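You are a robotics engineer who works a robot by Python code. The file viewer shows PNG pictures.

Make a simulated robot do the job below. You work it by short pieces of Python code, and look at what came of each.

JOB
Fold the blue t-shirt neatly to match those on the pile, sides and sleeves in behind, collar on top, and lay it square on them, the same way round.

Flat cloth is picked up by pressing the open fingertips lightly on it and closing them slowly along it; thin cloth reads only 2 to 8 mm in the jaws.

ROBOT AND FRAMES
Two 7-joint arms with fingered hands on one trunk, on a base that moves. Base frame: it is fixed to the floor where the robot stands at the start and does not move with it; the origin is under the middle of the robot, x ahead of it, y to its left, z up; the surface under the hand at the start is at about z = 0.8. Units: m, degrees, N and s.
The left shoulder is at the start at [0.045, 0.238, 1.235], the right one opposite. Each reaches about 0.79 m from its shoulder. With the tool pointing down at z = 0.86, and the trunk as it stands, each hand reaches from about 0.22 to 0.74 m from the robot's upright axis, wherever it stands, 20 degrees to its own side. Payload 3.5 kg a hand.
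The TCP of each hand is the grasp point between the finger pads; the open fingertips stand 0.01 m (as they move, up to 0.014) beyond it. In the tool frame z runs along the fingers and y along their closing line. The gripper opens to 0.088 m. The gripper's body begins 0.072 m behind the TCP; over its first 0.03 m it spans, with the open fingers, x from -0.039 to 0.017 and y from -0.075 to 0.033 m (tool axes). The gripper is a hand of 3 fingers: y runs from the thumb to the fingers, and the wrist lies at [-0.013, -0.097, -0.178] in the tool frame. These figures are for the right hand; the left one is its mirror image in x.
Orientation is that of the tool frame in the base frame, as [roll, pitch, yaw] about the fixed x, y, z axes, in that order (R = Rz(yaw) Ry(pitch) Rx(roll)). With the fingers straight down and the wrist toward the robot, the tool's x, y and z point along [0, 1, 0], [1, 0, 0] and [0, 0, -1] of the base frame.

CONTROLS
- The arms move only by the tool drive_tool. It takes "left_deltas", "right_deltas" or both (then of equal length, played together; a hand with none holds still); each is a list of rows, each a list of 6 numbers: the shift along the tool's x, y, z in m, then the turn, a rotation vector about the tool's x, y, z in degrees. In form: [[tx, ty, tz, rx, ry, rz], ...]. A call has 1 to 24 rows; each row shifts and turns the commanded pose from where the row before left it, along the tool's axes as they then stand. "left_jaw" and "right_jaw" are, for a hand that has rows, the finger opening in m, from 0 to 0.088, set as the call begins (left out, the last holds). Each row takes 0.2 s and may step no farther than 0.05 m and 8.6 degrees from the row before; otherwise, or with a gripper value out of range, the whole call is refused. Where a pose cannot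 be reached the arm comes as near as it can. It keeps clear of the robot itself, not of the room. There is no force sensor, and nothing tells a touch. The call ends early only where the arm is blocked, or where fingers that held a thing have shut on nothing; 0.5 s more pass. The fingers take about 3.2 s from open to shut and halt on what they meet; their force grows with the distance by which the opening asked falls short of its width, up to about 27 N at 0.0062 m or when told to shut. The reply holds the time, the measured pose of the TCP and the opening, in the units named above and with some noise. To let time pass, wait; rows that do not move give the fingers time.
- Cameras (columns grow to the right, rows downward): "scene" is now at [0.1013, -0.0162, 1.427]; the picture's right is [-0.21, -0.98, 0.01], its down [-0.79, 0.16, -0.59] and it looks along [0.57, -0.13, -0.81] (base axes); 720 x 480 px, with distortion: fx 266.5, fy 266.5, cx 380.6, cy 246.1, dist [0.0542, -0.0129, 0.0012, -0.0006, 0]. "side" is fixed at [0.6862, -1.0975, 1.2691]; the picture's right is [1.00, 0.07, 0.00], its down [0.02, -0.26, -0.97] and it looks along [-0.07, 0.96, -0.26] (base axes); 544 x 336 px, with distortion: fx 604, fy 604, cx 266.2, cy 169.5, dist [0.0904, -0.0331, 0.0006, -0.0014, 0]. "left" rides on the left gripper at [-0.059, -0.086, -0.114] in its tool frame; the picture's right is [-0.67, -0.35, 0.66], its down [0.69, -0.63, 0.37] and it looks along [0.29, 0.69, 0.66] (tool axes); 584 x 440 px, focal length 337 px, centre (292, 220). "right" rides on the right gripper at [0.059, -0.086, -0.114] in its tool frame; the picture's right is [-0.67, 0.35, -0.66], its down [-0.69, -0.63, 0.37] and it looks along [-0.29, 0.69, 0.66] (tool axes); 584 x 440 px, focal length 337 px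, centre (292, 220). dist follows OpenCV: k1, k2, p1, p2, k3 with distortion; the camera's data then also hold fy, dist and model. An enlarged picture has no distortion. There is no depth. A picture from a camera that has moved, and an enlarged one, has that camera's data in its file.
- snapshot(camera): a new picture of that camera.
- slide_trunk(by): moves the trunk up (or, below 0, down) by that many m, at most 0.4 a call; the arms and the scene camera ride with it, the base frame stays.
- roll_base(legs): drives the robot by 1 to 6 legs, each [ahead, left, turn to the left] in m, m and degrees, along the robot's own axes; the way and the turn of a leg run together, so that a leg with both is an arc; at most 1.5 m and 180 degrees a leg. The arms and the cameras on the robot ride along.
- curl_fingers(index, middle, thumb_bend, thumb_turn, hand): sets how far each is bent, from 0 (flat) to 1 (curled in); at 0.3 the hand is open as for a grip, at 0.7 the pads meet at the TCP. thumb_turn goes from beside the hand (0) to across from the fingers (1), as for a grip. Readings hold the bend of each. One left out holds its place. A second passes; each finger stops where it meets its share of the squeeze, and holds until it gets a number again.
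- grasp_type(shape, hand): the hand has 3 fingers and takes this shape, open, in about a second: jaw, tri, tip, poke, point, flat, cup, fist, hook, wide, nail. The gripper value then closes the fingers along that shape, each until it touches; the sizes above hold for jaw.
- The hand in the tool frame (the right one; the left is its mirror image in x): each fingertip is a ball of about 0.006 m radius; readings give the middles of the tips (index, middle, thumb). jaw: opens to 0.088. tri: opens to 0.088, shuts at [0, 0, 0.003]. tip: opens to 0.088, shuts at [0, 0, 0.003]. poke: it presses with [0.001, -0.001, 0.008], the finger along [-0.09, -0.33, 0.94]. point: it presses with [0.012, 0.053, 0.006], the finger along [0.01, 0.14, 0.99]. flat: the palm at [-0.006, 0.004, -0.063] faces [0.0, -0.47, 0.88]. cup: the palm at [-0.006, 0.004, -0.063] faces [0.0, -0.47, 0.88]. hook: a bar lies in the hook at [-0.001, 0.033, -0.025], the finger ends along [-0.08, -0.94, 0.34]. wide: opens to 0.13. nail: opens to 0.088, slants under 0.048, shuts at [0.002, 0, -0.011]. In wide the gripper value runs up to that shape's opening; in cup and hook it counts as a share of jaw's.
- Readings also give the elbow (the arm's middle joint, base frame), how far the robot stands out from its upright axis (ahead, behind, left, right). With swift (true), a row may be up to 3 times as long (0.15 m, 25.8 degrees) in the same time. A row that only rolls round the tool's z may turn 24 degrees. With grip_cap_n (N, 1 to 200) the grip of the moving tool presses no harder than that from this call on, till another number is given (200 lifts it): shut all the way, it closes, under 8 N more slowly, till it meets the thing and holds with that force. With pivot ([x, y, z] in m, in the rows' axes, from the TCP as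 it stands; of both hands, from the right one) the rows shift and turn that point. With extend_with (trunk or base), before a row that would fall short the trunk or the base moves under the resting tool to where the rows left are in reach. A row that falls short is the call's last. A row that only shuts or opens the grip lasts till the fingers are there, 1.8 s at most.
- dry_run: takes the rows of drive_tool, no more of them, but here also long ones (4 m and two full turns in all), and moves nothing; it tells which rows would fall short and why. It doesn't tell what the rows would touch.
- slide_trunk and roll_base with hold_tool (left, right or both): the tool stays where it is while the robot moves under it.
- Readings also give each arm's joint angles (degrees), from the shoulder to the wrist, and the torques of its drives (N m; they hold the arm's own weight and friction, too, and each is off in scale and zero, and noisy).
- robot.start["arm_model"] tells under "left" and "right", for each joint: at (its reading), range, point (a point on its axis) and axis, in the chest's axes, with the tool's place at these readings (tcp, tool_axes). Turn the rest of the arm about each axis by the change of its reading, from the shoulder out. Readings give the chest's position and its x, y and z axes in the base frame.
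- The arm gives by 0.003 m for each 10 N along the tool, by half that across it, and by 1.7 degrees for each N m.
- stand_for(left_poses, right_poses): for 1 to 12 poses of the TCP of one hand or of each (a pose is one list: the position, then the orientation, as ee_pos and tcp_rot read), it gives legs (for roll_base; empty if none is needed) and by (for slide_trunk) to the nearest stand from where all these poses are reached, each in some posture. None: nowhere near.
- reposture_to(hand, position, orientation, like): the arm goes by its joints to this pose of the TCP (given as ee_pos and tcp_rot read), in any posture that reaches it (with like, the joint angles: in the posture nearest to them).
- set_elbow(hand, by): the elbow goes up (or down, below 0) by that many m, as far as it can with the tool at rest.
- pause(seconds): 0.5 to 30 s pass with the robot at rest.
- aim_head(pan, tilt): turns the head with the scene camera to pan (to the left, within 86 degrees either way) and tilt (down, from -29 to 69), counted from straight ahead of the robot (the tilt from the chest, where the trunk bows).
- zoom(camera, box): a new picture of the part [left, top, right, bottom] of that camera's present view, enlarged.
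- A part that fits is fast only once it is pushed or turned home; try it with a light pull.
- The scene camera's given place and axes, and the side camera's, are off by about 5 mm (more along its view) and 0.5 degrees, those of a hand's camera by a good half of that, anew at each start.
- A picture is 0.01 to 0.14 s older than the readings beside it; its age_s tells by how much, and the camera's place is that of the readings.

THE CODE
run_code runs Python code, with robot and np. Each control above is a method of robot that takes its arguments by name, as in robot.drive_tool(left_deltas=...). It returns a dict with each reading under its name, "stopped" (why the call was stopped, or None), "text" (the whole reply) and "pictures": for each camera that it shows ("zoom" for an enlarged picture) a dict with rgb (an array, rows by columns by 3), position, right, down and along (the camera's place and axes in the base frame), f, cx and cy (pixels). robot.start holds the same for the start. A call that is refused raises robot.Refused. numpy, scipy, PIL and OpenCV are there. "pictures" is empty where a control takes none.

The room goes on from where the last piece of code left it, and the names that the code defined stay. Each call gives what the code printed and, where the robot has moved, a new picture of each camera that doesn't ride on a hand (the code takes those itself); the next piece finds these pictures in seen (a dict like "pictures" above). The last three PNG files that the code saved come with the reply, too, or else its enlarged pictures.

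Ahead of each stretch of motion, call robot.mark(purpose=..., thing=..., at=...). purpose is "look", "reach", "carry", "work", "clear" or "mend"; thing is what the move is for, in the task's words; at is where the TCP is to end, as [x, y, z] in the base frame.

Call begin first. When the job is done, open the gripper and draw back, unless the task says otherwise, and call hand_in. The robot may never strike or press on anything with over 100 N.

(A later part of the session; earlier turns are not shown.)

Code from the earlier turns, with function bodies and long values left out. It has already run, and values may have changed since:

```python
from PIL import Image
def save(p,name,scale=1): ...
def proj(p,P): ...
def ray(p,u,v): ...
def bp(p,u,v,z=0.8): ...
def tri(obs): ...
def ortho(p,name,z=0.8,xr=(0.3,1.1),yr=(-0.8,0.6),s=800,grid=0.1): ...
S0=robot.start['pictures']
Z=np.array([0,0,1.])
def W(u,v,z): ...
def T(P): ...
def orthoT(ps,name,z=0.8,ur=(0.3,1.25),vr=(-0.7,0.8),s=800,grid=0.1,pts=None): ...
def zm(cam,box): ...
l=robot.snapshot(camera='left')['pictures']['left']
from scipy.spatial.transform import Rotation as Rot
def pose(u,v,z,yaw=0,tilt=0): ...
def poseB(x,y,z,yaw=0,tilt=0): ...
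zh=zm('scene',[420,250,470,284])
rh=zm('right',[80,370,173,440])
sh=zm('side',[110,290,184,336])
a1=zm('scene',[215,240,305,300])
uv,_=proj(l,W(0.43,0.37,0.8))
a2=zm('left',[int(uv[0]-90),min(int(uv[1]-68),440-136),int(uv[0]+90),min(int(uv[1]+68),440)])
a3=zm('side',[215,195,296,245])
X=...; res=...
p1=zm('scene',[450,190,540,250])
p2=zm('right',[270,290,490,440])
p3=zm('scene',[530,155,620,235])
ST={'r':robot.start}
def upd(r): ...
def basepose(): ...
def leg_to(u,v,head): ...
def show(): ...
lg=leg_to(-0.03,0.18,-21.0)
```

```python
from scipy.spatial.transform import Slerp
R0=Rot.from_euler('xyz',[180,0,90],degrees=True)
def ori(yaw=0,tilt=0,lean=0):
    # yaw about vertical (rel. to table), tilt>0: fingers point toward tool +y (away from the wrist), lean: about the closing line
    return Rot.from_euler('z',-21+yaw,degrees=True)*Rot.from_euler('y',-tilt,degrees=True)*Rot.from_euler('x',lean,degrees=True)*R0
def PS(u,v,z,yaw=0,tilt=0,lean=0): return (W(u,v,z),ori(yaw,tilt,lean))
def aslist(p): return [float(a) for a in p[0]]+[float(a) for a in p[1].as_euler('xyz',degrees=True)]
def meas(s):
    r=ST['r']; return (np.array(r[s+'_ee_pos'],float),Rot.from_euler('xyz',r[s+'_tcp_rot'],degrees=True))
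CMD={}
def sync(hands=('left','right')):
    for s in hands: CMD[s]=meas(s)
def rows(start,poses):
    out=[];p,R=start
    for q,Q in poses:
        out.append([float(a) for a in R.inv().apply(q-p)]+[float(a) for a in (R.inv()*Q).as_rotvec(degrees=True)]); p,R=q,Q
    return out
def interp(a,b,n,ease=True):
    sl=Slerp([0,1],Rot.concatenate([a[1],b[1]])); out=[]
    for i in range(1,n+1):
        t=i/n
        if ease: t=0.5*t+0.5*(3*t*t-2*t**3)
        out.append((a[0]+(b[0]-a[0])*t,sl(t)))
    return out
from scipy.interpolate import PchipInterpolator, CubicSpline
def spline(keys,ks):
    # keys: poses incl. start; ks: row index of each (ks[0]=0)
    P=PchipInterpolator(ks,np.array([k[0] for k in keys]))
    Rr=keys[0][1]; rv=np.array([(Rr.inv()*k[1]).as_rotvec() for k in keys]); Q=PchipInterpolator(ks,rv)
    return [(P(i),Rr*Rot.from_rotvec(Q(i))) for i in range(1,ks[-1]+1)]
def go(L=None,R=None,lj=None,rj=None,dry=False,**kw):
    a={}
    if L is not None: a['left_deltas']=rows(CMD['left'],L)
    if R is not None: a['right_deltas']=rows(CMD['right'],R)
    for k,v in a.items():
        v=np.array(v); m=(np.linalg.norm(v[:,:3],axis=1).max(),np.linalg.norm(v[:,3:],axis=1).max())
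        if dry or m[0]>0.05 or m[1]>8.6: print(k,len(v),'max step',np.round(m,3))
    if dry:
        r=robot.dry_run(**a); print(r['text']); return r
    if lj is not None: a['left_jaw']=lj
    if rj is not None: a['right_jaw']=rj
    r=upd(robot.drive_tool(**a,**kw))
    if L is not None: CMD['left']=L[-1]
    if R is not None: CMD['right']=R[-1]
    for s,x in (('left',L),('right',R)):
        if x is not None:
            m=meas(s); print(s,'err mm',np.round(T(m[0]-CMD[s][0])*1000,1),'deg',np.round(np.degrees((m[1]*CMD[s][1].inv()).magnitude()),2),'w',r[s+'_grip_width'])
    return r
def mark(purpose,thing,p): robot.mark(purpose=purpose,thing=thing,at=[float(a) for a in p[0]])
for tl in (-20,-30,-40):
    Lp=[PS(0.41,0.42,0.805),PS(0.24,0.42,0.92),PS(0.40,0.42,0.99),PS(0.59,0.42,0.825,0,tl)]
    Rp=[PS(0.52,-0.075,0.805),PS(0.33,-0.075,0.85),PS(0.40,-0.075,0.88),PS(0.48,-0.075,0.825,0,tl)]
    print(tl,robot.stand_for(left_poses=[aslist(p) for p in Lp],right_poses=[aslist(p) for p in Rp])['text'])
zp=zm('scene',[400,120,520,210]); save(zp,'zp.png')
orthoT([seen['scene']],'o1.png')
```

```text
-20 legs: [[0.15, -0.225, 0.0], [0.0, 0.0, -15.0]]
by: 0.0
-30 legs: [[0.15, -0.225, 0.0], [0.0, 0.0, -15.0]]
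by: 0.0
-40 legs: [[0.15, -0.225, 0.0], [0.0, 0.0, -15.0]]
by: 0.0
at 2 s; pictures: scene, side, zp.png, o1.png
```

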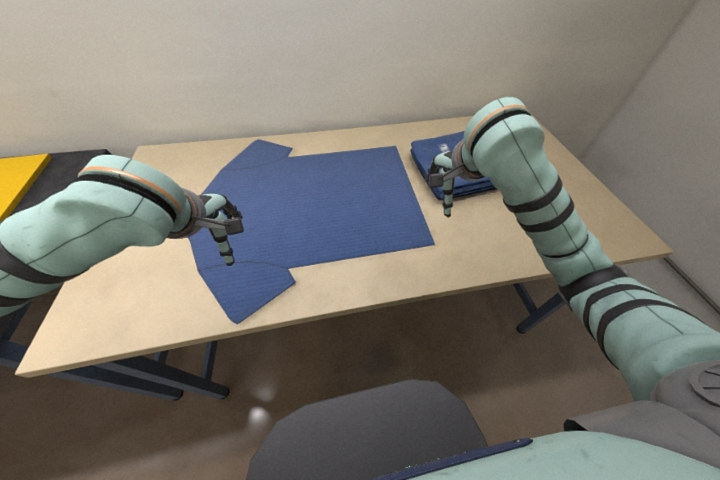

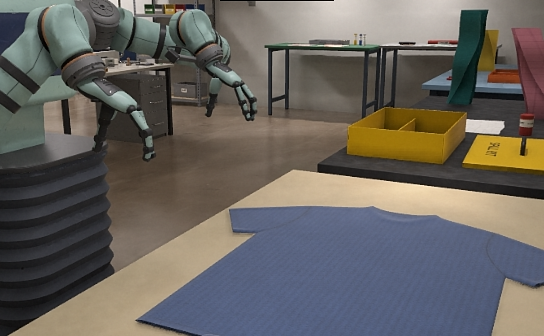

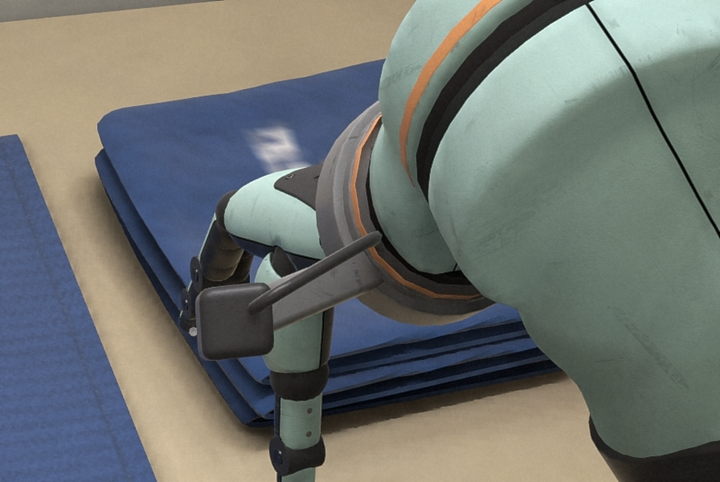

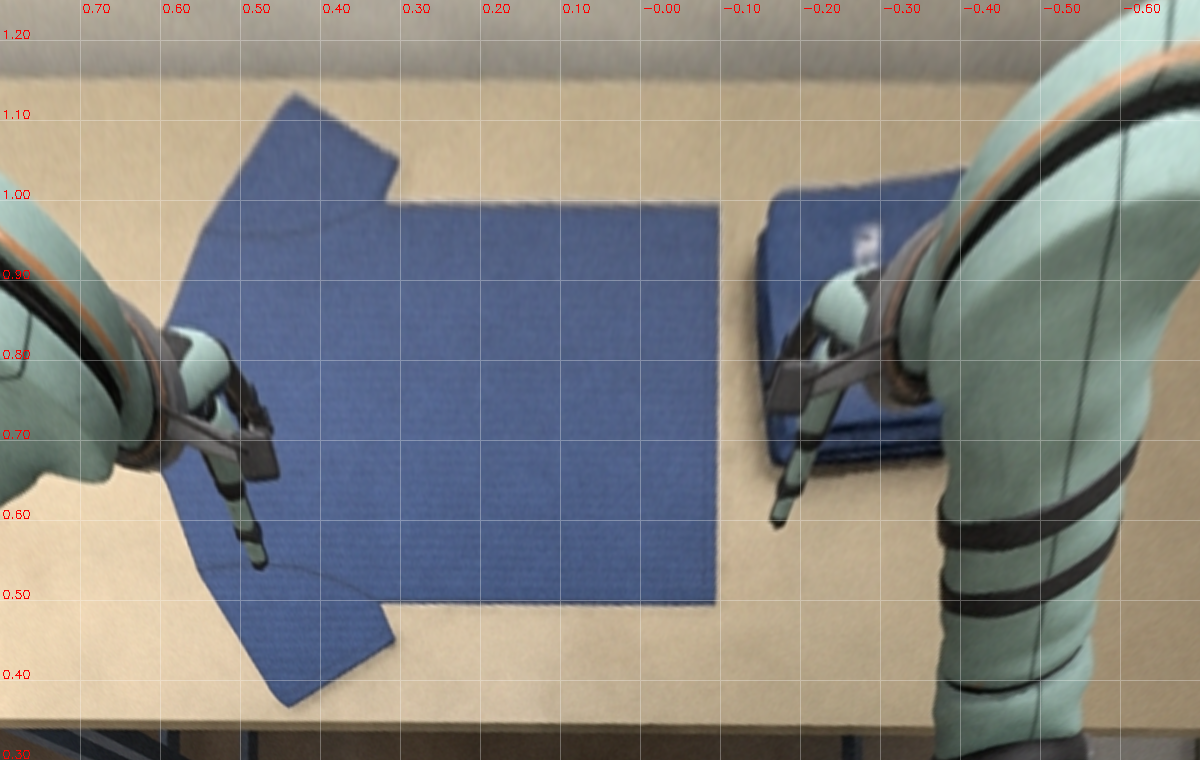

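```python
from scipy.optimize import least_squares
AM=robot.start['arm_model']
def fk(s,q):
    m=AM[s]; R=np.eye(3); t=np.zeros(3); pts=[]
    for i in range(7):
        a=np.array(m['axis'][i]); a/=np.linalg.norm(a); p=np.array(m['point'][i])
        pts.append(R@p+t)
        Ri=Rot.from_rotvec(a*np.radians(q[i]-m['at'][i])).as_matrix()
        t=R@(p-Ri@p)+t; R=R@Ri
    return R@np.array(m['tcp'])+t, R@np.array(m['tool_axes']).T, pts
def chest(u=None,v=None,head=None,dz=0):
    r=ST['r']; C=np.array(r['chest axes']).T; c=np.array(r['chest position']); p,h=basepose()
    if u is None: return c+dz*Z,C
    Rz=Rot.from_euler('z',head-h,degrees=True).as_matrix()
    return W(u,v,0)+Rz@(c-p)+dz*Z,Rz@C
def ik(s,pose,ch,q0=None,w=0.0005):
    c,C=ch; pt=C.T@(pose[0]-c); Rt=C.T@pose[1].as_matrix(); rg=np.array(AM[s]['range'])
    q0=np.array(ST['r'][s+'_joint angles'] if q0 is None else q0,float); q0=np.clip(q0,rg[:,0]+2.1,rg[:,1]-2.1)
    def f(q):
        p,R,_=fk(s,q); return np.r_[(p-pt)*100,Rot.from_matrix(R@Rt.T).as_rotvec()*20,(q-q0)*w]
    o=least_squares(f,q0,bounds=(rg[:,0]+2,rg[:,1]-2),max_nfev=60)
    e=f(o.x); return o.x,np.linalg.norm(e[:3])*10,np.degrees(np.linalg.norm(e[3:6])/20),T(C@fk(s,o.x)[2][3]+c)
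def chk(s,poses,ch,q=None):
    for p in poses:
        q,e,a,el=ik(s,p,ch,q); print(' ',s,np.round(T(p[0]),3),'q',np.round(q).astype(int),'err',round(e,1),round(a,1),'elbow',np.round(el,2))
    return q
for s in ('left','right'):
    p,R,_=fk(s,ST['r'][s+'_joint angles']); c,C=chest(); print(C@p+c-meas(s)[0])
Lp=[PS(0.41,0.42,0.805),PS(0.23,0.42,0.90),PS(0.40,0.42,0.99),PS(0.59,0.42,0.825,0,-30)]
Rp=[PS(0.52,-0.075,0.805),PS(0.33,-0.075,0.85),PS(0.40,-0.075,0.88),PS(0.48,-0.075,0.825,0,-30)]
for dz in (-0.1,-0.2):
    print(dz); chk('left',Lp,chest(dz=dz)); chk('right',Rp,chest(dz=dz))
for p in Lp: print(robot.stand_for(left_poses=[aslist(p)])['text'].replace('\n',' '))
for p in Rp: print(robot.stand_for(right_poses=[aslist(p)])['text'].replace('\n',' '))
```

```text
[-0.00242719  0.00086426  0.002411  ]
[-0.00233654  0.00080185  0.00277417]
-0.1
  left [0.41  0.42  0.805] q [ 32  62 -47 122  52 -84  89] err 0.0 0.0 elbow [0.14 0.66 1.  ]
  left [0.23 0.42 0.9 ] q [  11   36    0  142  108 -152   99] err 61.7 16.2 elbow [0.07 0.6  0.89]
  left [0.4  0.42 0.99] q [  36   40   -6  132  105 -155  106] err 0.0 0.0 elbow [0.19 0.59 0.96]
  left [0.59  0.42  0.825] q [ 71  22 -26  25  72 -98  38] err 0.0 0.0 elbow [0.31 0.45 1.06]
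  right [ 0.52  -0.075  0.805] q [ 31  36 -22  95  52 -87  56] err 0.0 0.0 elbow [ 0.17 -0.21  0.93]
  right [ 0.33  -0.075  0.85 ] q [   6   47  -14  140   61 -109   78] err 0.0 0.0 elbow [ 0.04 -0.27  0.92]
  right [ 0.4   -0.075  0.88 ] q [  20   46  -14  129   68 -112   77] err 0.0 0.0 elbow [ 0.11 -0.26  0.93]
  right [ 0.48  -0.075  0.825] q [  44   34  -21   81   87 -126   69] err 0.0 0.0 elbow [ 0.22 -0.19  0.96]
-0.2
  left [0.41  0.42  0.805] q [ 38  66 -36 129  73 -99  92] err 0.0 0.0 elbow [0.16 0.67 0.94]
  left [0.23 0.42 0.9 ] q [  35   64    0  142  144 -150  124] err 58.2 16.8 elbow [0.15 0.68 0.94]
  left [0.4  0.42 0.99] q [  56   55  -10  127  131 -160  123] err 0.0 0.0 elbow [0.23 0.62 0.97]
  left [0.59  0.42  0.825] q [  76   29  -31   38   88 -115   52] err 0.0 0.0 elbow [0.31 0.48 0.99]
  right [ 0.52  -0.075  0.805] q [  37   34  -11  102   64 -111   61] err 0.0 0.0 elbow [ 0.2  -0.2   0.84]
  right [ 0.33  -0.075  0.85 ] q [  22   41    0  142  105 -152  103] err 10.2 2.6 elbow [ 0.13 -0.25  0.82]
  right [ 0.4   -0.075  0.88 ] q [  33   37   -1  131  101 -153   98] err 0.0 0.0 elbow [ 0.18 -0.22  0.84]
  right [ 0.48  -0.075  0.825] q [  51   33  -12   85  112 -158   94] err 0.0 0.0 elbow [ 0.25 -0.18  0.89]
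legs: [] by: 0.0
legs: [] by: 0.1
legs: [] by: 0.0
legs: [[0.075, 0.0, 0.0]] by: -0.2
legs: [] by: -0.1
legs: [] by: 0.0
legs: [] by: 0.0
legs: [] by: -0.1
at 2 s; pictures: scene, side
```

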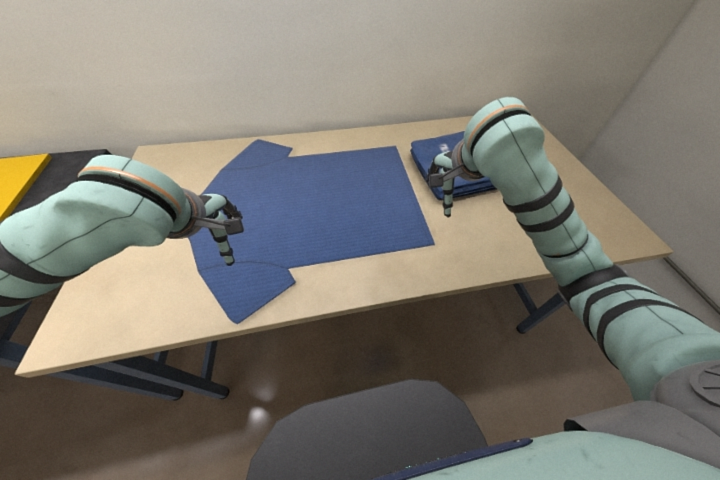

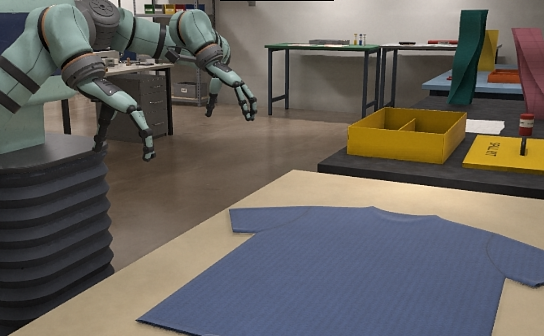

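```python
for dz in (-0.05,-0.08,-0.1):
    print(dz)
    chk('left',[PS(0.41,0.43,0.805),PS(0.32,0.43,0.84,0,-10),PS(0.23,0.43,0.86,0,-25),PS(0.38,0.43,0.96,0,-25),PS(0.565,0.43,0.825,0,-35),PS(0.60,0.43,0.88,0,-25)],chest(dz=dz))
    chk('right',[PS(0.53,-0.075,0.805),PS(0.335,-0.075,0.83,0,-10),PS(0.39,-0.075,0.86,0,-20),PS(0.45,-0.075,0.825,0,-35)],chest(dz=dz))
```

```text
-0.05
  left [0.41  0.43  0.805] q [ 30  61 -52 116  43 -74  87] err 0.0 0.0 elbow [0.14 0.66 1.04]
  left [0.32 0.43 0.84] q [ 28  70 -51 133  59 -87  96] err 0.0 0.0 elbow [0.11 0.69 1.08]
  left [0.23 0.43 0.86] q [   0   38  -12  142   92 -145   97] err 0.1 0.0 elbow [0.02 0.6  0.94]
  left [0.38 0.43 0.96] q [  37   48  -18  117  116 -146  104] err 0.0 0.0 elbow [0.18 0.62 1.03]
  left [0.565 0.43  0.825] q [ 73  19 -36  11  79 -90  29] err 0.3 0.1 elbow [0.31 0.43 1.11]
  left [0.6  0.43 0.88] q [ 69  27 -35  35  78 -94  40] err 0.0 0.0 elbow [0.3  0.48 1.1 ]
  right [ 0.53  -0.075  0.805] q [ 31  35 -26  86  46 -76  52] err 0.0 0.0 elbow [ 0.17 -0.2   0.97]
  right [ 0.335 -0.075  0.83 ] q [  10   51  -25  128   60 -100   77] err 0.0 0.0 elbow [ 0.06 -0.28  0.98]
  right [ 0.39  -0.075  0.86 ] q [  27   49  -27  113   82 -112   79] err 0.0 0.0 elbow [ 0.14 -0.27  1.01]
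  right [ 0.45  -0.075  0.825] q [  42   38  -31   80   89 -117   68] err 0.0 0.0 elbow [ 0.21 -0.21  1.01]
-0.08
  left [0.41  0.43  0.805] q [ 31  62 -49 120  49 -79  87] err 0.0 0.0 elbow [0.14 0.67 1.02]
  left [0.32 0.43 0.84] q [ 27  71 -45 136  66 -92  96] err 0.0 0.0 elbow [0.11 0.69 1.06]
  left [0.23 0.43 0.86] q [   5   38   -9  142  114 -162  114] err 7.9 2.0 elbow [0.04 0.6  0.91]
  left [0.38 0.43 0.96] q [  40   48  -16  118  129 -159  116] err 0.0 0.0 elbow [0.2  0.62 1.01]
  left [0.565 0.43  0.825] q [  69   25  -36   29   83 -101   41] err 0.0 0.0 elbow [0.3  0.47 1.07]
  left [0.6  0.43 0.88] q [ 70  30 -35  39  82 -99  44] err 0.0 0.0 elbow [0.3  0.49 1.08]
  right [ 0.53  -0.075  0.805] q [ 32  35 -23  90  49 -82  53] err 0.0 0.0 elbow [ 0.17 -0.2   0.94]
  right [ 0.335 -0.075  0.83 ] q [  12   51  -21  131   67 -107   80] err 0.0 0.0 elbow [ 0.07 -0.28  0.96]
  right [ 0.39  -0.075  0.86 ] q [  30   51  -25  115   88 -117   83] err 0.0 0.0 elbow [ 0.15 -0.27  0.99]
  right [ 0.45  -0.075  0.825] q [  43   40  -30   83   95 -123   73] err 0.0 0.0 elbow [ 0.22 -0.21  0.99]
-0.1
  left [0.41  0.43  0.805] q [ 31  63 -46 122  53 -82  88] err 0.0 0.0 elbow [0.14 0.67 1.01]
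  left [0.32 0.43 0.84] q [ 30  73 -43 138  70 -94  97] err 0.0 0.0 elbow [0.12 0.69 1.05]
  left [0.23 0.43 0.86] q [  10   44  -10  142  122 -162  120] err 11.9 3.2 elbow [0.07 0.62 0.91]
  left [0.38 0.43 0.96] q [  43   50  -16  117  135 -160  119] err 0.0 0.0 elbow [0.2  0.62 1.01]
  left [0.565 0.43  0.825] q [  68   27  -34   33   85 -106   45] err 0.0 0.0 elbow [0.3  0.48 1.05]
  left [0.6  0.43 0.88] q [  70   30  -33   41   82 -103   46] err 0.0 0.0 elbow [0.3  0.49 1.06]
  right [ 0.53  -0.075  0.805] q [ 33  36 -21  92  52 -86  55] err 0.0 0.0 elbow [ 0.18 -0.21  0.93]
  right [ 0.335 -0.075  0.83 ] q [  14   54  -21  133   72 -110   84] err 0.0 0.0 elbow [ 0.08 -0.29  0.95]
  right [ 0.39  -0.075  0.86 ] q [  32   53  -26  117   92 -119   86] err 0.0 0.0 elbow [ 0.16 -0.28  0.98]
  right [ 0.45  -0.075  0.825] q [  45   42  -31   85   99 -125   76] err 0.0 0.0 elbow [ 0.22 -0.22  0.98]
at 2 s; pictures: none, as the robot has not moved
```

```python
sync()
gl=PS(0.407,0.431,0.835); gr=PS(0.527,-0.072,0.835)
L=interp(CMD['left'],gl,10); R=interp(CMD['right'],gr,10)
go(L,R,dry=True)
mark('reach','blue t-shirt, near sleeve and hem corner',gl)
r=go(L,R,lj=0.04,rj=0.04); show()
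hl=robot.snapshot(camera='left')['pictures']['left']; hr=robot.snapshot(camera='right')['pictures']['right']
save(hl,'hl.png'); save(hr,'hr.png')
zp2=zm('scene',[400,115,550,215]); save(zp2,'zp.png')
```

```text
left_deltas 10 max step [0.028 0.021]
right_deltas 10 max step [0.03 0.03]
every row is in reach
left fingertips at the last pose, as now bent (base frame): [[0.577, 0.233, 0.835], [0.583, 0.246, 0.834], [0.487, 0.274, 0.836]]
right fingertips at the last pose, as now bent (base frame): [[0.512, -0.27, 0.834], [0.508, -0.283, 0.833], [0.418, -0.239, 0.835]]
left err mm [-0.5 -2.   2. ] deg 0.22 w 0.0403
right err mm [-1.  -1.5  1.4] deg 0.28 w 0.04
t 5.2 base uv [-0.028  0.182] -21.2 chest [-0.037  0.181  1.23 ] [ 0.059 -0.022  0.998] trunk [-0.305, 0.15]
left uvz [0.4065 0.429  0.837 ] rot [-179.9, 0.0, 68.8] w 0.0403 elbow [0.117 0.65  1.065]
   q [23.4, 56.3, -46.0, 114.3, 40.7, -74.2, 82.2] tau [7.3, 5.86, 3.94, 3.18, -0.25, 0.11, -0.03] tips [[-0.0045, 0.0266, 0.0031], [0.0089, 0.0258, 0.0037], [0.0, -0.0268, 0.0021]]
right uvz [ 0.526  -0.0735  0.8364] rot [-179.8, 0.0, 68.8] w 0.04 elbow [ 0.158 -0.187  1.   ]
   q [28.2, 29.9, -20.9, 85.5, 42.0, -75.9, 48.0] tau [13.51, 7.23, 5.46, 2.07, 0.08, 0.25, 0.13] tips [[0.0052, 0.0256, 0.0035], [-0.0095, 0.0256, 0.0024], [-0.0004, -0.0259, 0.0024]]
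at 5 s; pictures: scene, side, hl.png, hr.png, zp.png
```

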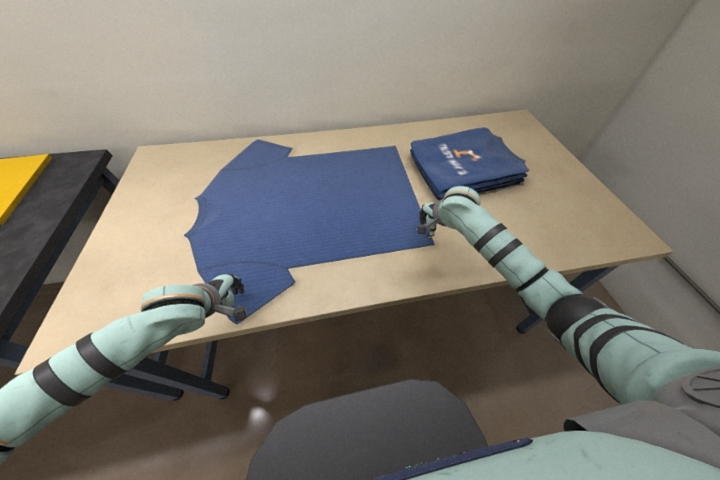

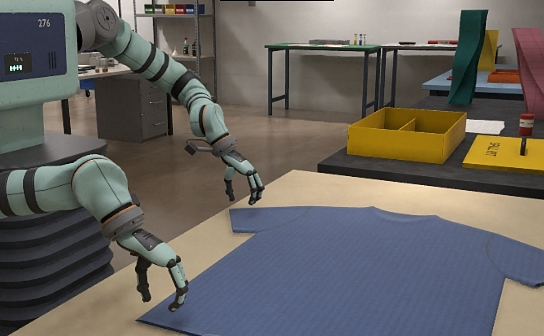

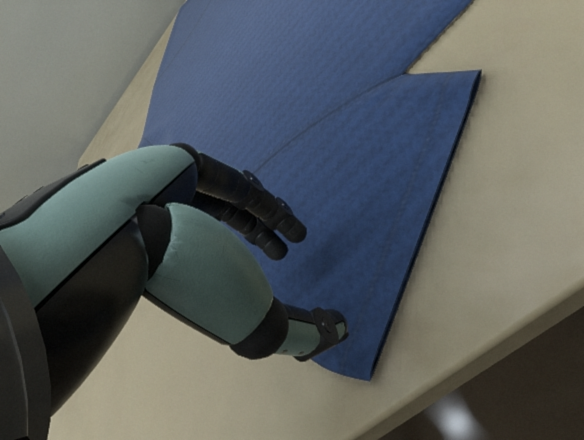

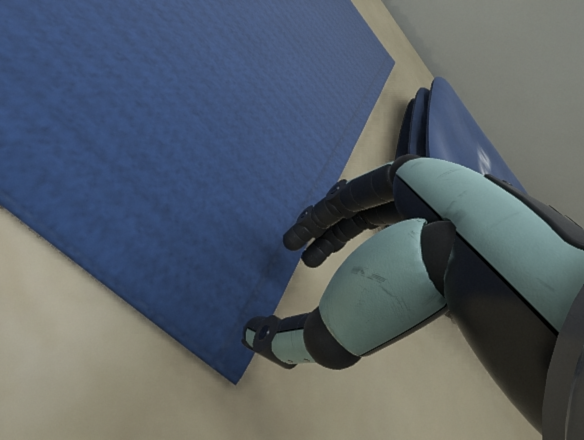

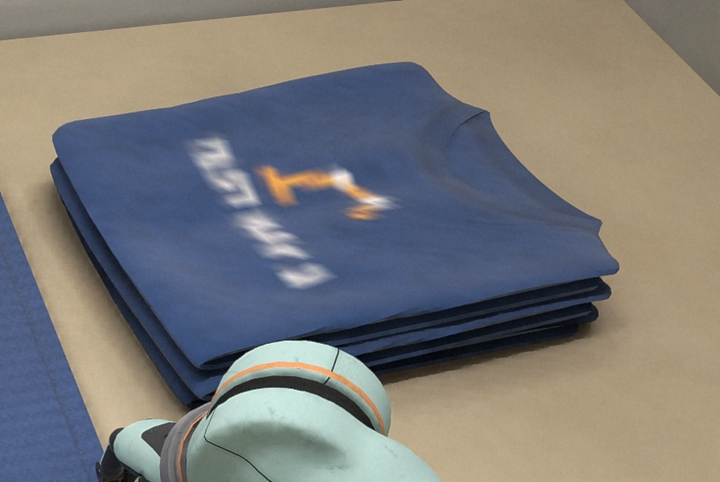

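```python
print('hem',*tri([(rh,274,305),(hr,236,385)])); print(T(tri([(rh,274,305),(hr,236,385)])[0]))
X,res=tri([(a2,446,92),(hl,481,70)]); print('cuff',T(X),res)
X,res=tri([(a2,358,6),(hl,405,73)]); print('armpit',T(X),res)
X,res=tri([(a3,94,94),(hl,371,381)]); print('tip',T(X),res)
for n,obs in dict(collar_far=[(p3,340,144),(zp2,489,112),(p2,520,419)],collar_near=[(p3,447,342),(zp2,602,221)],corner=[(p1,168,237),(zp2,199,367)],sh=[(p3,438,416),(zp2,618,270)]).items():
    X,res=tri(obs); print(n,np.round(T(X),4),res)
orthoT([zp2],'o1.png',z=0.845,ur=(0.6,1.05),vr=(-0.6,-0.08),s=1800,grid=0.05)
def tips(s):
    p,R=meas(s); return [p+R.apply(t) for t in ST['r'][s+'_fingertips']]
orthoT([hl],'o2.png',z=0.799,ur=(0.33,0.55),vr=(0.28,0.52),s=2000,grid=0.02,pts=[T(t)[:2] for t in tips('left')])
orthoT([hr],'o3.png',z=0.799,ur=(0.44,0.66),vr=(-0.16,0.08),s=2000,grid=0.02,pts=[T(t)[:2] for t in tips('right')])
```

```text
hem [ 0.42574242 -0.26322904  0.80492523] [array([-6. ,  8.5]), array([ 0.5, -2.8])]
[ 0.49179764 -0.09317304  0.80492523]
cuff [0.45170922 0.30519806 0.80711889] [array([1.2, 1. ]), array([-1. , -0.1])]
armpit [0.49573691 0.32260129 0.80446697] [array([1.7, 0.8]), array([-1.1, -0. ])]
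tip [0.36612351 0.43796943 0.80024054] [array([ 8.9, -5.5]), array([8.7, 3.2])]
collar_far [ 0.8976 -0.4912  0.843 ] [array([0.8, 0.1]), array([-0.9, -0.9]), array([-0.6,  1.3])]
collar_near [ 0.7432 -0.5004  0.8496] [array([ 0., -0.]), array([ 0.1, -0. ])]
corner [ 0.6516 -0.1591  0.8521] [array([0.1, 1.1]), array([-0. , -0.6])]
sh [ 0.6871 -0.4787  0.8535] [array([-0. ,  1.2]), array([-0. , -0.8])]
at 5 s; pictures: o1.png, o2.png, o3.png
```

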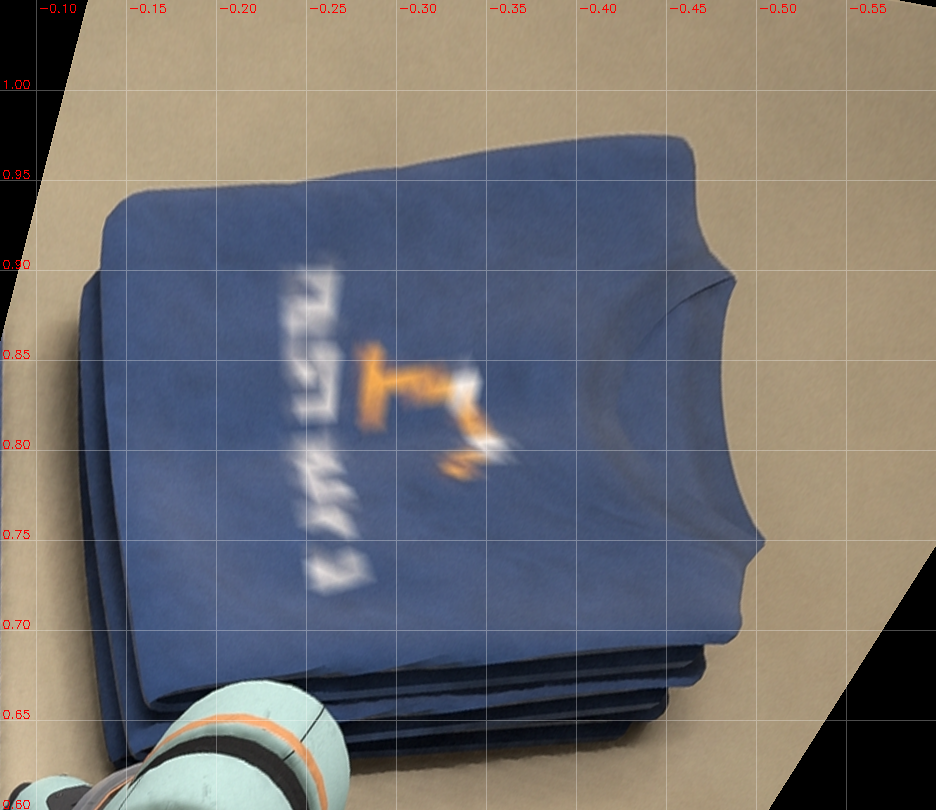

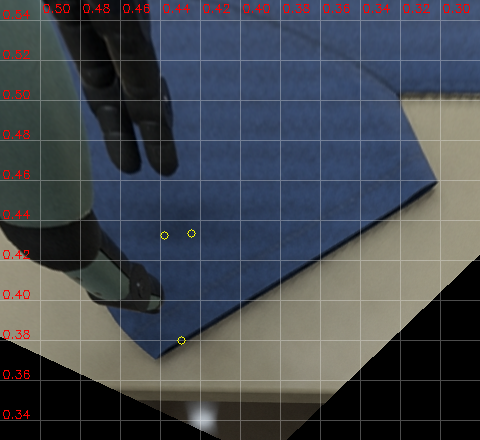

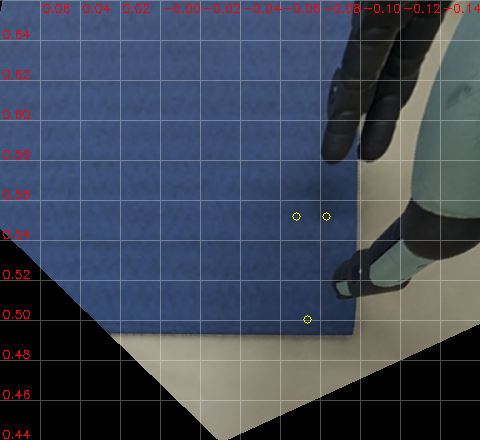

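```python
gl=PS(0.410,0.436,0.812); gr=PS(0.528,-0.070,0.812)
mark('reach','blue t-shirt, near sleeve and hem corner',gl)
r=go(interp(CMD['left'],gl,4),interp(CMD['right'],gr,4)); show()
def hands(names=('left','right')):
    o=[]
    for s in names:
        p=robot.snapshot(camera=s)['pictures'][s]; o.append(p)
    im=np.hstack([np.asarray(p['rgb']) for p in o]).astype(float)
    Image.fromarray((255*(im/255)**0.75).astype(np.uint8)).save('hands.png')
    return o
hl,hr=hands()
def sidez(P,half=45,name='sz.png'):
    uv,_=proj(S0['side'],P); x=int(np.clip(uv[0],half,544-half)); hh=int(half*336/544); y=int(np.clip(uv[1],hh,336-hh))
    p=zm('side',[x-half,y-hh,x+half,y+hh]); save(p,name); return p
sidez(gr[0]); sidez(gl[0],name='sz2.png')
```

```text
left err mm [-0.4 -1.1  2.1] deg 0.14 w 0.0403
right err mm [-0.7 -1.7  1.6] deg 0.28 w 0.04
t 6.3 base uv [-0.028  0.182] -21.2 chest [-0.037  0.181  1.23 ] [ 0.059 -0.022  0.998] trunk [-0.305, 0.15]
left uvz [0.4096 0.4349 0.8141] rot [-179.9, 0.0, 68.9] w 0.0403 elbow [0.113 0.646 1.057]
   q [22.4, 54.9, -46.9, 110.1, 37.4, -69.6, 80.2] tau [6.6, 5.54, 4.03, 3.8, -0.3, 0.06, -0.02] tips [[-0.0045, 0.0266, 0.0031], [0.0089, 0.0258, 0.0037], [0.0, -0.0268, 0.0021]]
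right uvz [ 0.5273 -0.0717  0.8136] rot [-179.8, 0.0, 68.8] w 0.04 elbow [ 0.158 -0.181  0.996]
   q [28.1, 28.7, -22.2, 81.6, 39.3, -71.1, 46.5] tau [12.48, 6.03, 4.89, 2.3, -0.03, 0.2, 0.16] tips [[0.0052, 0.0256, 0.0035], [-0.0095, 0.0256, 0.0024], [-0.0004, -0.0259, 0.0024]]
at 6 s; pictures: scene, side, hands.png, sz.png, sz2.png
```

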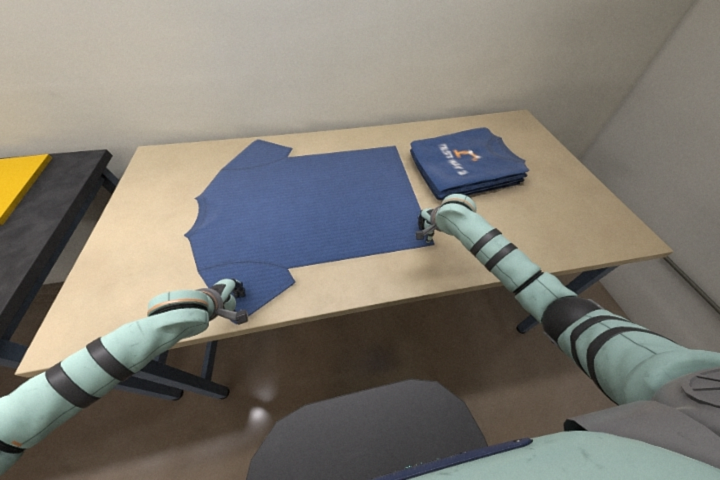

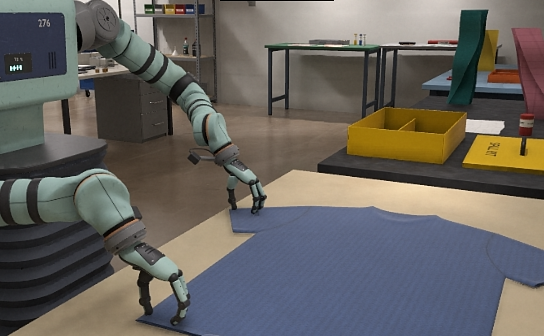

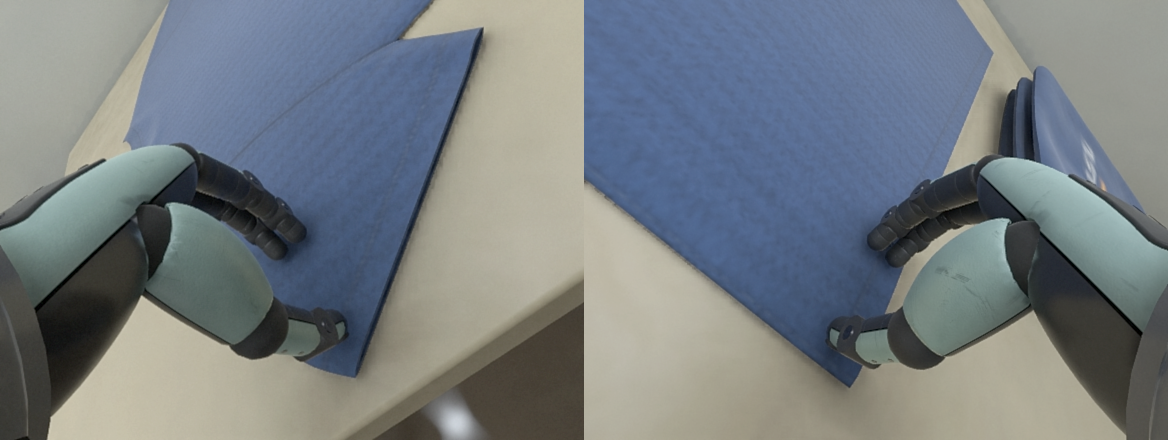

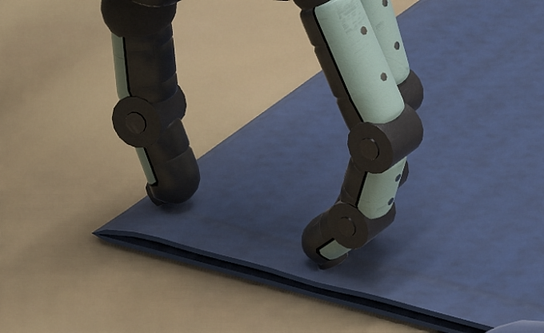

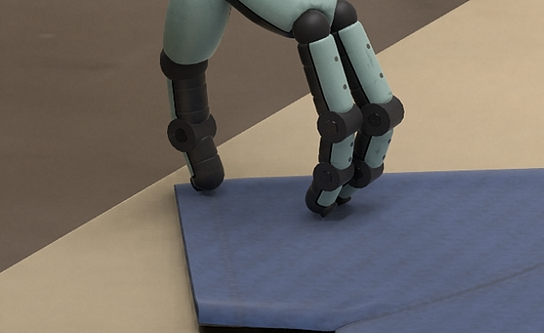

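```python
gl=PS(0.410,0.436,0.808); gr=PS(0.528,-0.070,0.808)
r=go(interp(CMD['left'],gl,2),interp(CMD['right'],gr,2)); show()
hl,hr=hands()
sidez(gr[0]); sidez(gl[0],name='sz2.png')
```

```text
left err mm [-0.7 -1.5  3.6] deg 0.2 w 0.0403
right err mm [-0.7 -1.2  3.3] deg 0.22 w 0.04
t 6.9 base uv [-0.028  0.182] -21.2 chest [-0.037  0.181  1.23 ] [ 0.058 -0.022  0.998] trunk [-0.305, 0.15]
left uvz [0.4093 0.4345 0.8116] rot [-180.0, 0.0, 68.8] w 0.0403 elbow [0.112 0.645 1.056]
   q [22.2, 54.6, -47.0, 109.7, 36.8, -69.2, 80.0] tau [5.4, 5.3, 2.86, 2.7, -0.11, 0.06, -0.09] tips [[-0.0045, 0.0266, 0.0031], [0.0089, 0.0258, 0.0037], [0.0, -0.0268, 0.0021]]
right uvz [ 0.5273 -0.0712  0.8113] rot [-179.9, 0.0, 68.8] w 0.04 elbow [ 0.158 -0.18   0.996]
   q [28.0, 28.5, -22.3, 81.2, 38.8, -70.5, 46.4] tau [10.57, 4.88, 3.32, 1.52, 0.26, 0.11, 0.12] tips [[0.0052, 0.0256, 0.0035], [-0.0095, 0.0256, 0.0024], [-0.0004, -0.0259, 0.0024]]
at 7 s; pictures: scene, side, hands.png, sz.png, sz2.png
```

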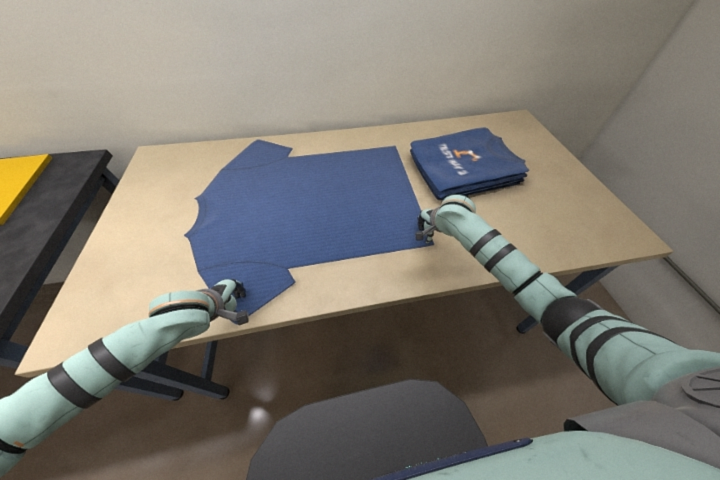

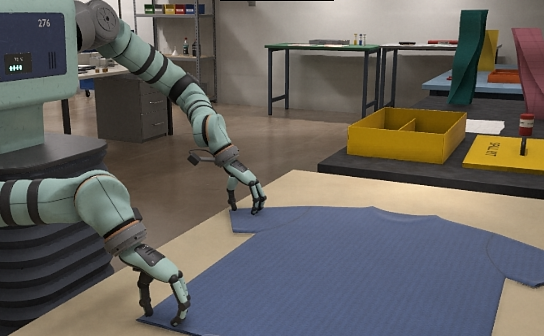

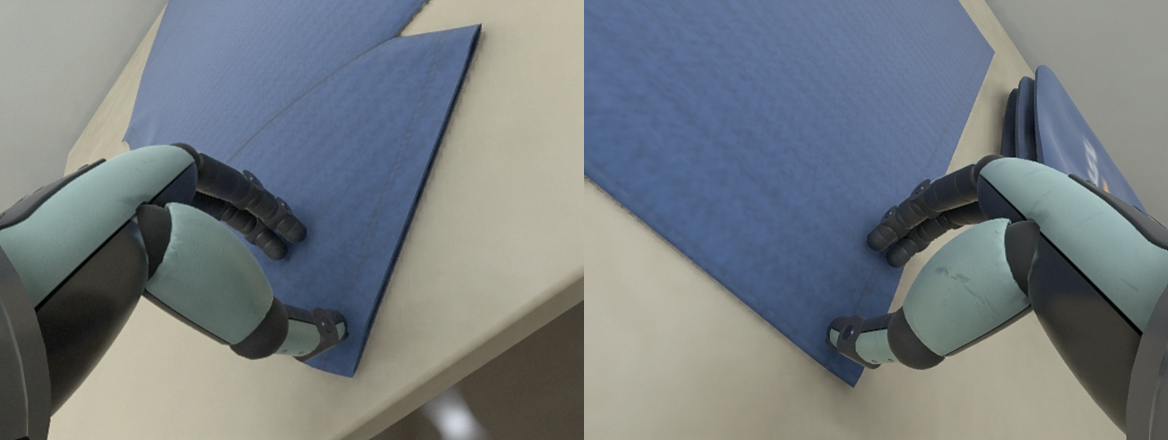

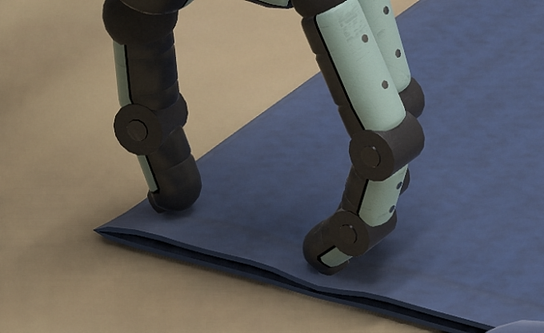

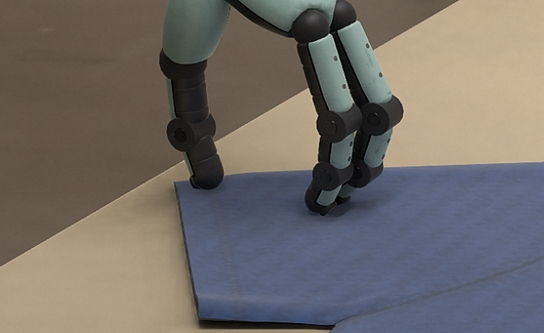

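```python
r=go([CMD['left']]*8,[CMD['right']]*8,lj=0.0,rj=0.0); show()
hl,hr=hands()
sidez(gr[0]); sidez(gl[0],name='sz2.png')
```

```text
left err mm [-1.3 -1.5  4.2] deg 0.2 w 0.0
right err mm [-1.2 -1.1  4.3] deg 0.14 w 0.0
t 10.9 base uv [-0.028  0.182] -21.2 chest [-0.039  0.181  1.23 ] [ 0.058 -0.022  0.998] trunk [-0.305, 0.15]
left uvz [0.4087 0.4345 0.8122] rot [-180.0, 0.0, 68.8] w 0.0 elbow [0.113 0.645 1.056]
   q [22.4, 54.6, -47.0, 109.6, 37.1, -69.2, 80.0] tau [5.47, 5.5, 3.0, 2.34, -0.14, -0.05, -0.06] tips [[-0.0054, 0.002, 0.003], [0.0094, 0.0019, 0.0027], [-0.0002, -0.008, 0.0032]]
right uvz [ 0.5268 -0.0711  0.8123] rot [-179.9, 0.0, 68.9] w 0.0 elbow [ 0.159 -0.18   0.996]
   q [28.2, 28.5, -22.3, 81.1, 39.0, -70.7, 46.3] tau [10.25, 6.05, 3.6, 0.9, 0.05, 0.01, 0.12] tips [[0.0043, 0.0011, 0.0027], [-0.0093, 0.0029, 0.0036], [-0.0001, -0.0088, 0.0031]]
at 11 s; pictures: scene, side, hands.png, sz.png, sz2.png
```

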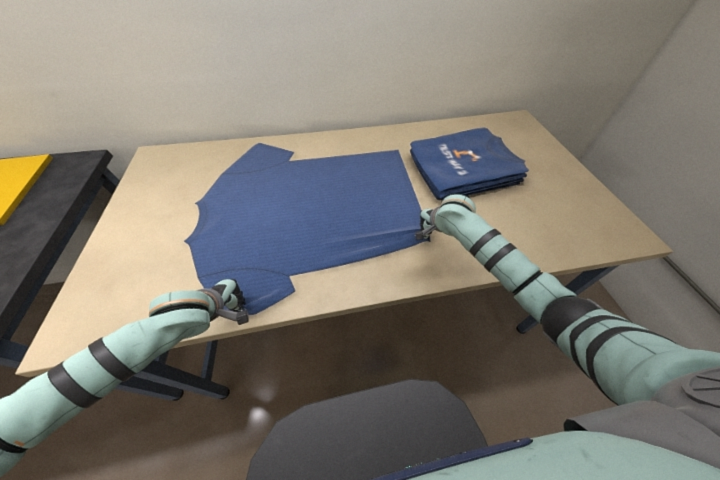

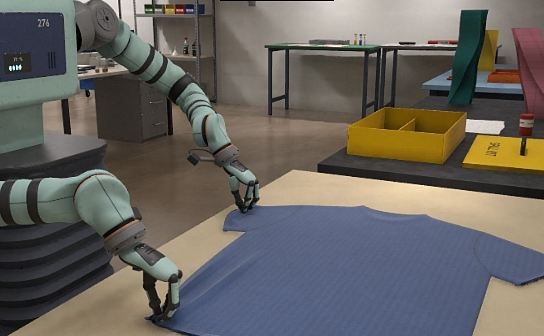

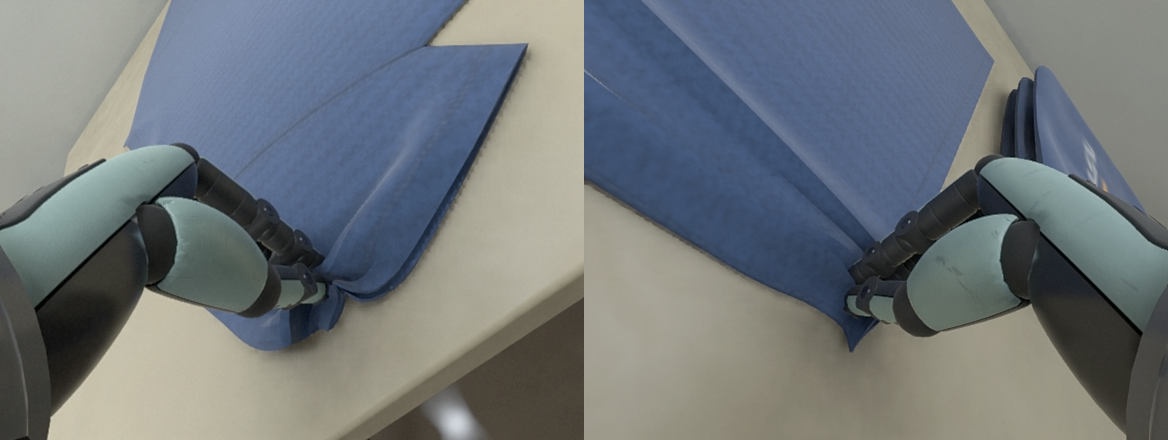

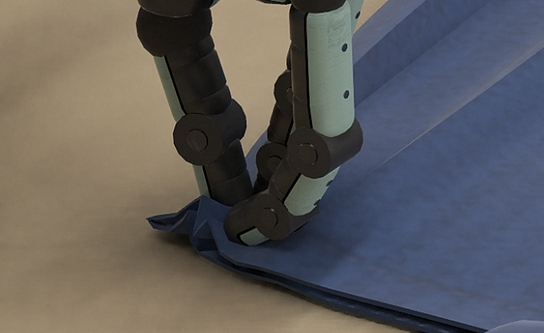

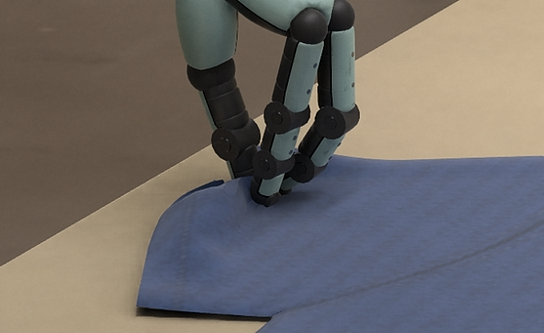

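```python
gl=PS(0.375,0.436,0.842,0,-5); gr=PS(0.492,-0.070,0.838,0,-3)
mark('work','blue t-shirt, near side',PS(0.23,0.436,0.86))
r=go(spline([CMD['left'],PS(0.408,0.436,0.822),gl],[0,2,6]),spline([CMD['right'],PS(0.526,-0.070,0.822),gr],[0,2,6])); show()
hl,hr=hands()
sidez(gr[0]); sidez(gl[0],name='sz2.png')
```

```text
left err mm [-1.  -1.4  2.3] deg 0.25 w 0.0
right err mm [-1.1 -1.4  1.8] deg 0.17 w 0.0
t 12.5 base uv [-0.028  0.182] -21.2 chest [-0.038  0.181  1.229] [ 0.058 -0.022  0.998] trunk [-0.305, 0.15]
left uvz [0.374  0.4346 0.8443] rot [-175.2, -0.1, 68.9] w 0.0 elbow [0.106 0.662 1.076]
   q [21.6, 59.7, -44.9, 119.6, 47.5, -78.9, 83.5] tau [6.69, 5.32, 3.64, 3.27, -0.29, 0.14, -0.02] tips [[-0.0054, 0.002, 0.003], [0.0094, 0.0019, 0.0027], [-0.0002, -0.008, 0.0032]]
right uvz [ 0.4909 -0.0714  0.8398] rot [-177.1, 0.1, 68.9] w 0.0 elbow [ 0.138 -0.195  0.992]
   q [24.0, 30.7, -19.8, 93.5, 44.8, -83.5, 51.5] tau [12.48, 6.38, 5.4, 2.05, 0.03, 0.13, 0.11] tips [[0.0043, 0.0011, 0.0027], [-0.0103, 0.0002, 0.002], [-0.0005, -0.0077, 0.0033]]
at 13 s; pictures: scene, side, hands.png, sz.png, sz2.png
```

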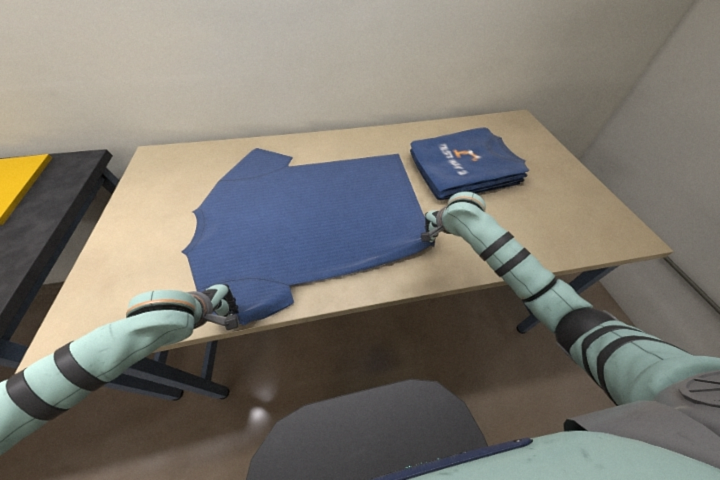

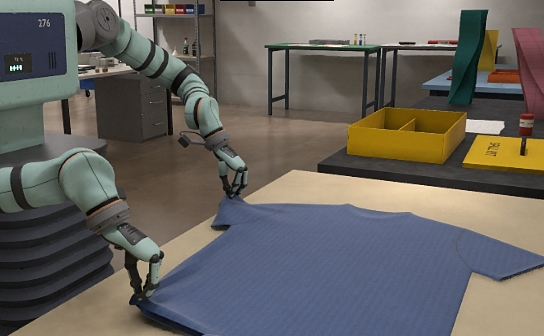

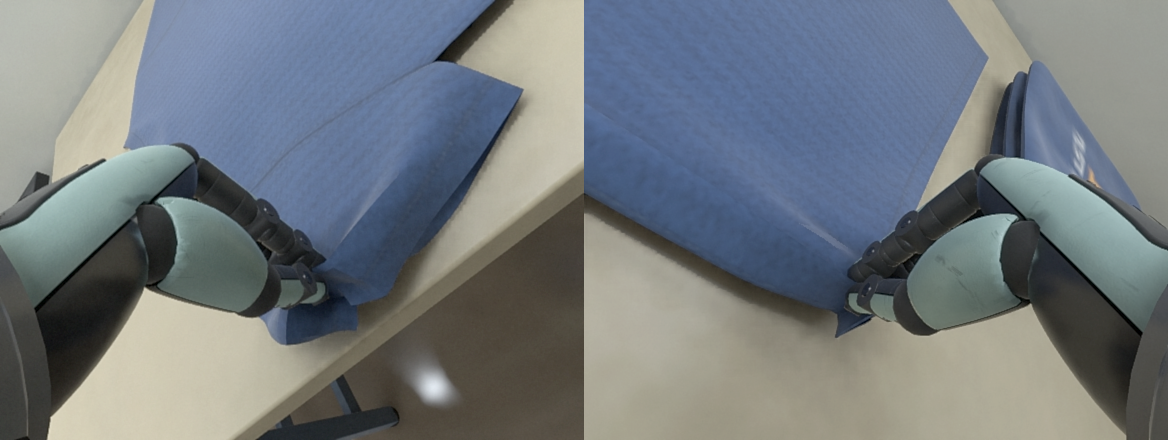

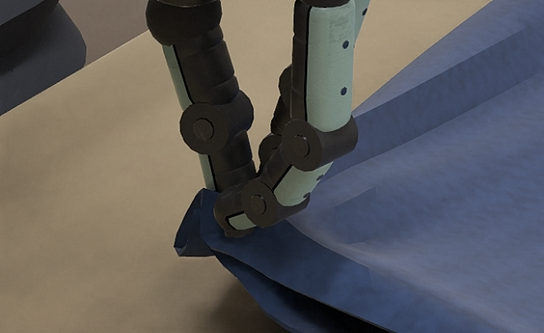

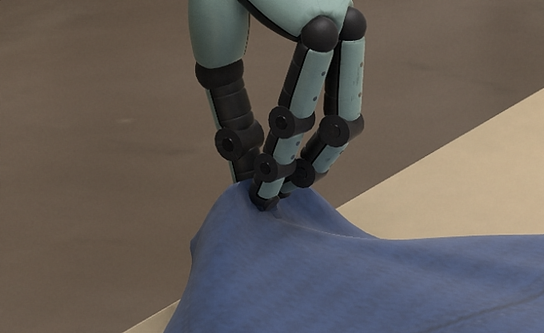

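```python
def scene_top(name='o1.png',z=0.804,ur=(0.28,1.18),vr=(-0.25,0.75),s=1000,grid=0.05,pts=None):
    base=robot.snapshot(camera='scene')['pictures']['scene']
    cs=np.array([W(a,b,z) for a in ur for b in vr]); uv,_=proj(base,cs)
    x0,y0=np.clip(uv.min(0),0,None); x1,y1=np.minimum(uv.max(0),[720,480]); ps=[base]
    for x in np.arange(x0,x1,200):
        for y in np.arange(y0,y1,130):
            xx=int(min(x,720-210)); yy=int(min(y,480-140)); ps.append(zm('scene',[xx,yy,xx+210,yy+140]))
    orthoT(ps,name,z=z,ur=ur,vr=vr,s=s,grid=grid,pts=pts); return ps
ps=scene_top()
gl=PS(0.235,0.436,0.86,0,-22); gr=PS(0.345,-0.070,0.845,0,-10)
go(interp(CMD['left'],gl,10),interp(CMD['right'],gr,10),dry=True)
```

```text
left_deltas 10 max step [0.018 2.108]
right_deltas 10 max step [0.018 0.868]
every row is in reach
left fingertips at the last pose, as now bent (base frame): [[0.373, 0.316, 0.858], [0.378, 0.33, 0.858], [0.367, 0.325, 0.861]]
right fingertips at the last pose, as now bent (base frame): [[0.298, -0.185, 0.843], [0.292, -0.199, 0.844], [0.288, -0.187, 0.845]]
at 13 s; pictures: scene, side, o1.png
```

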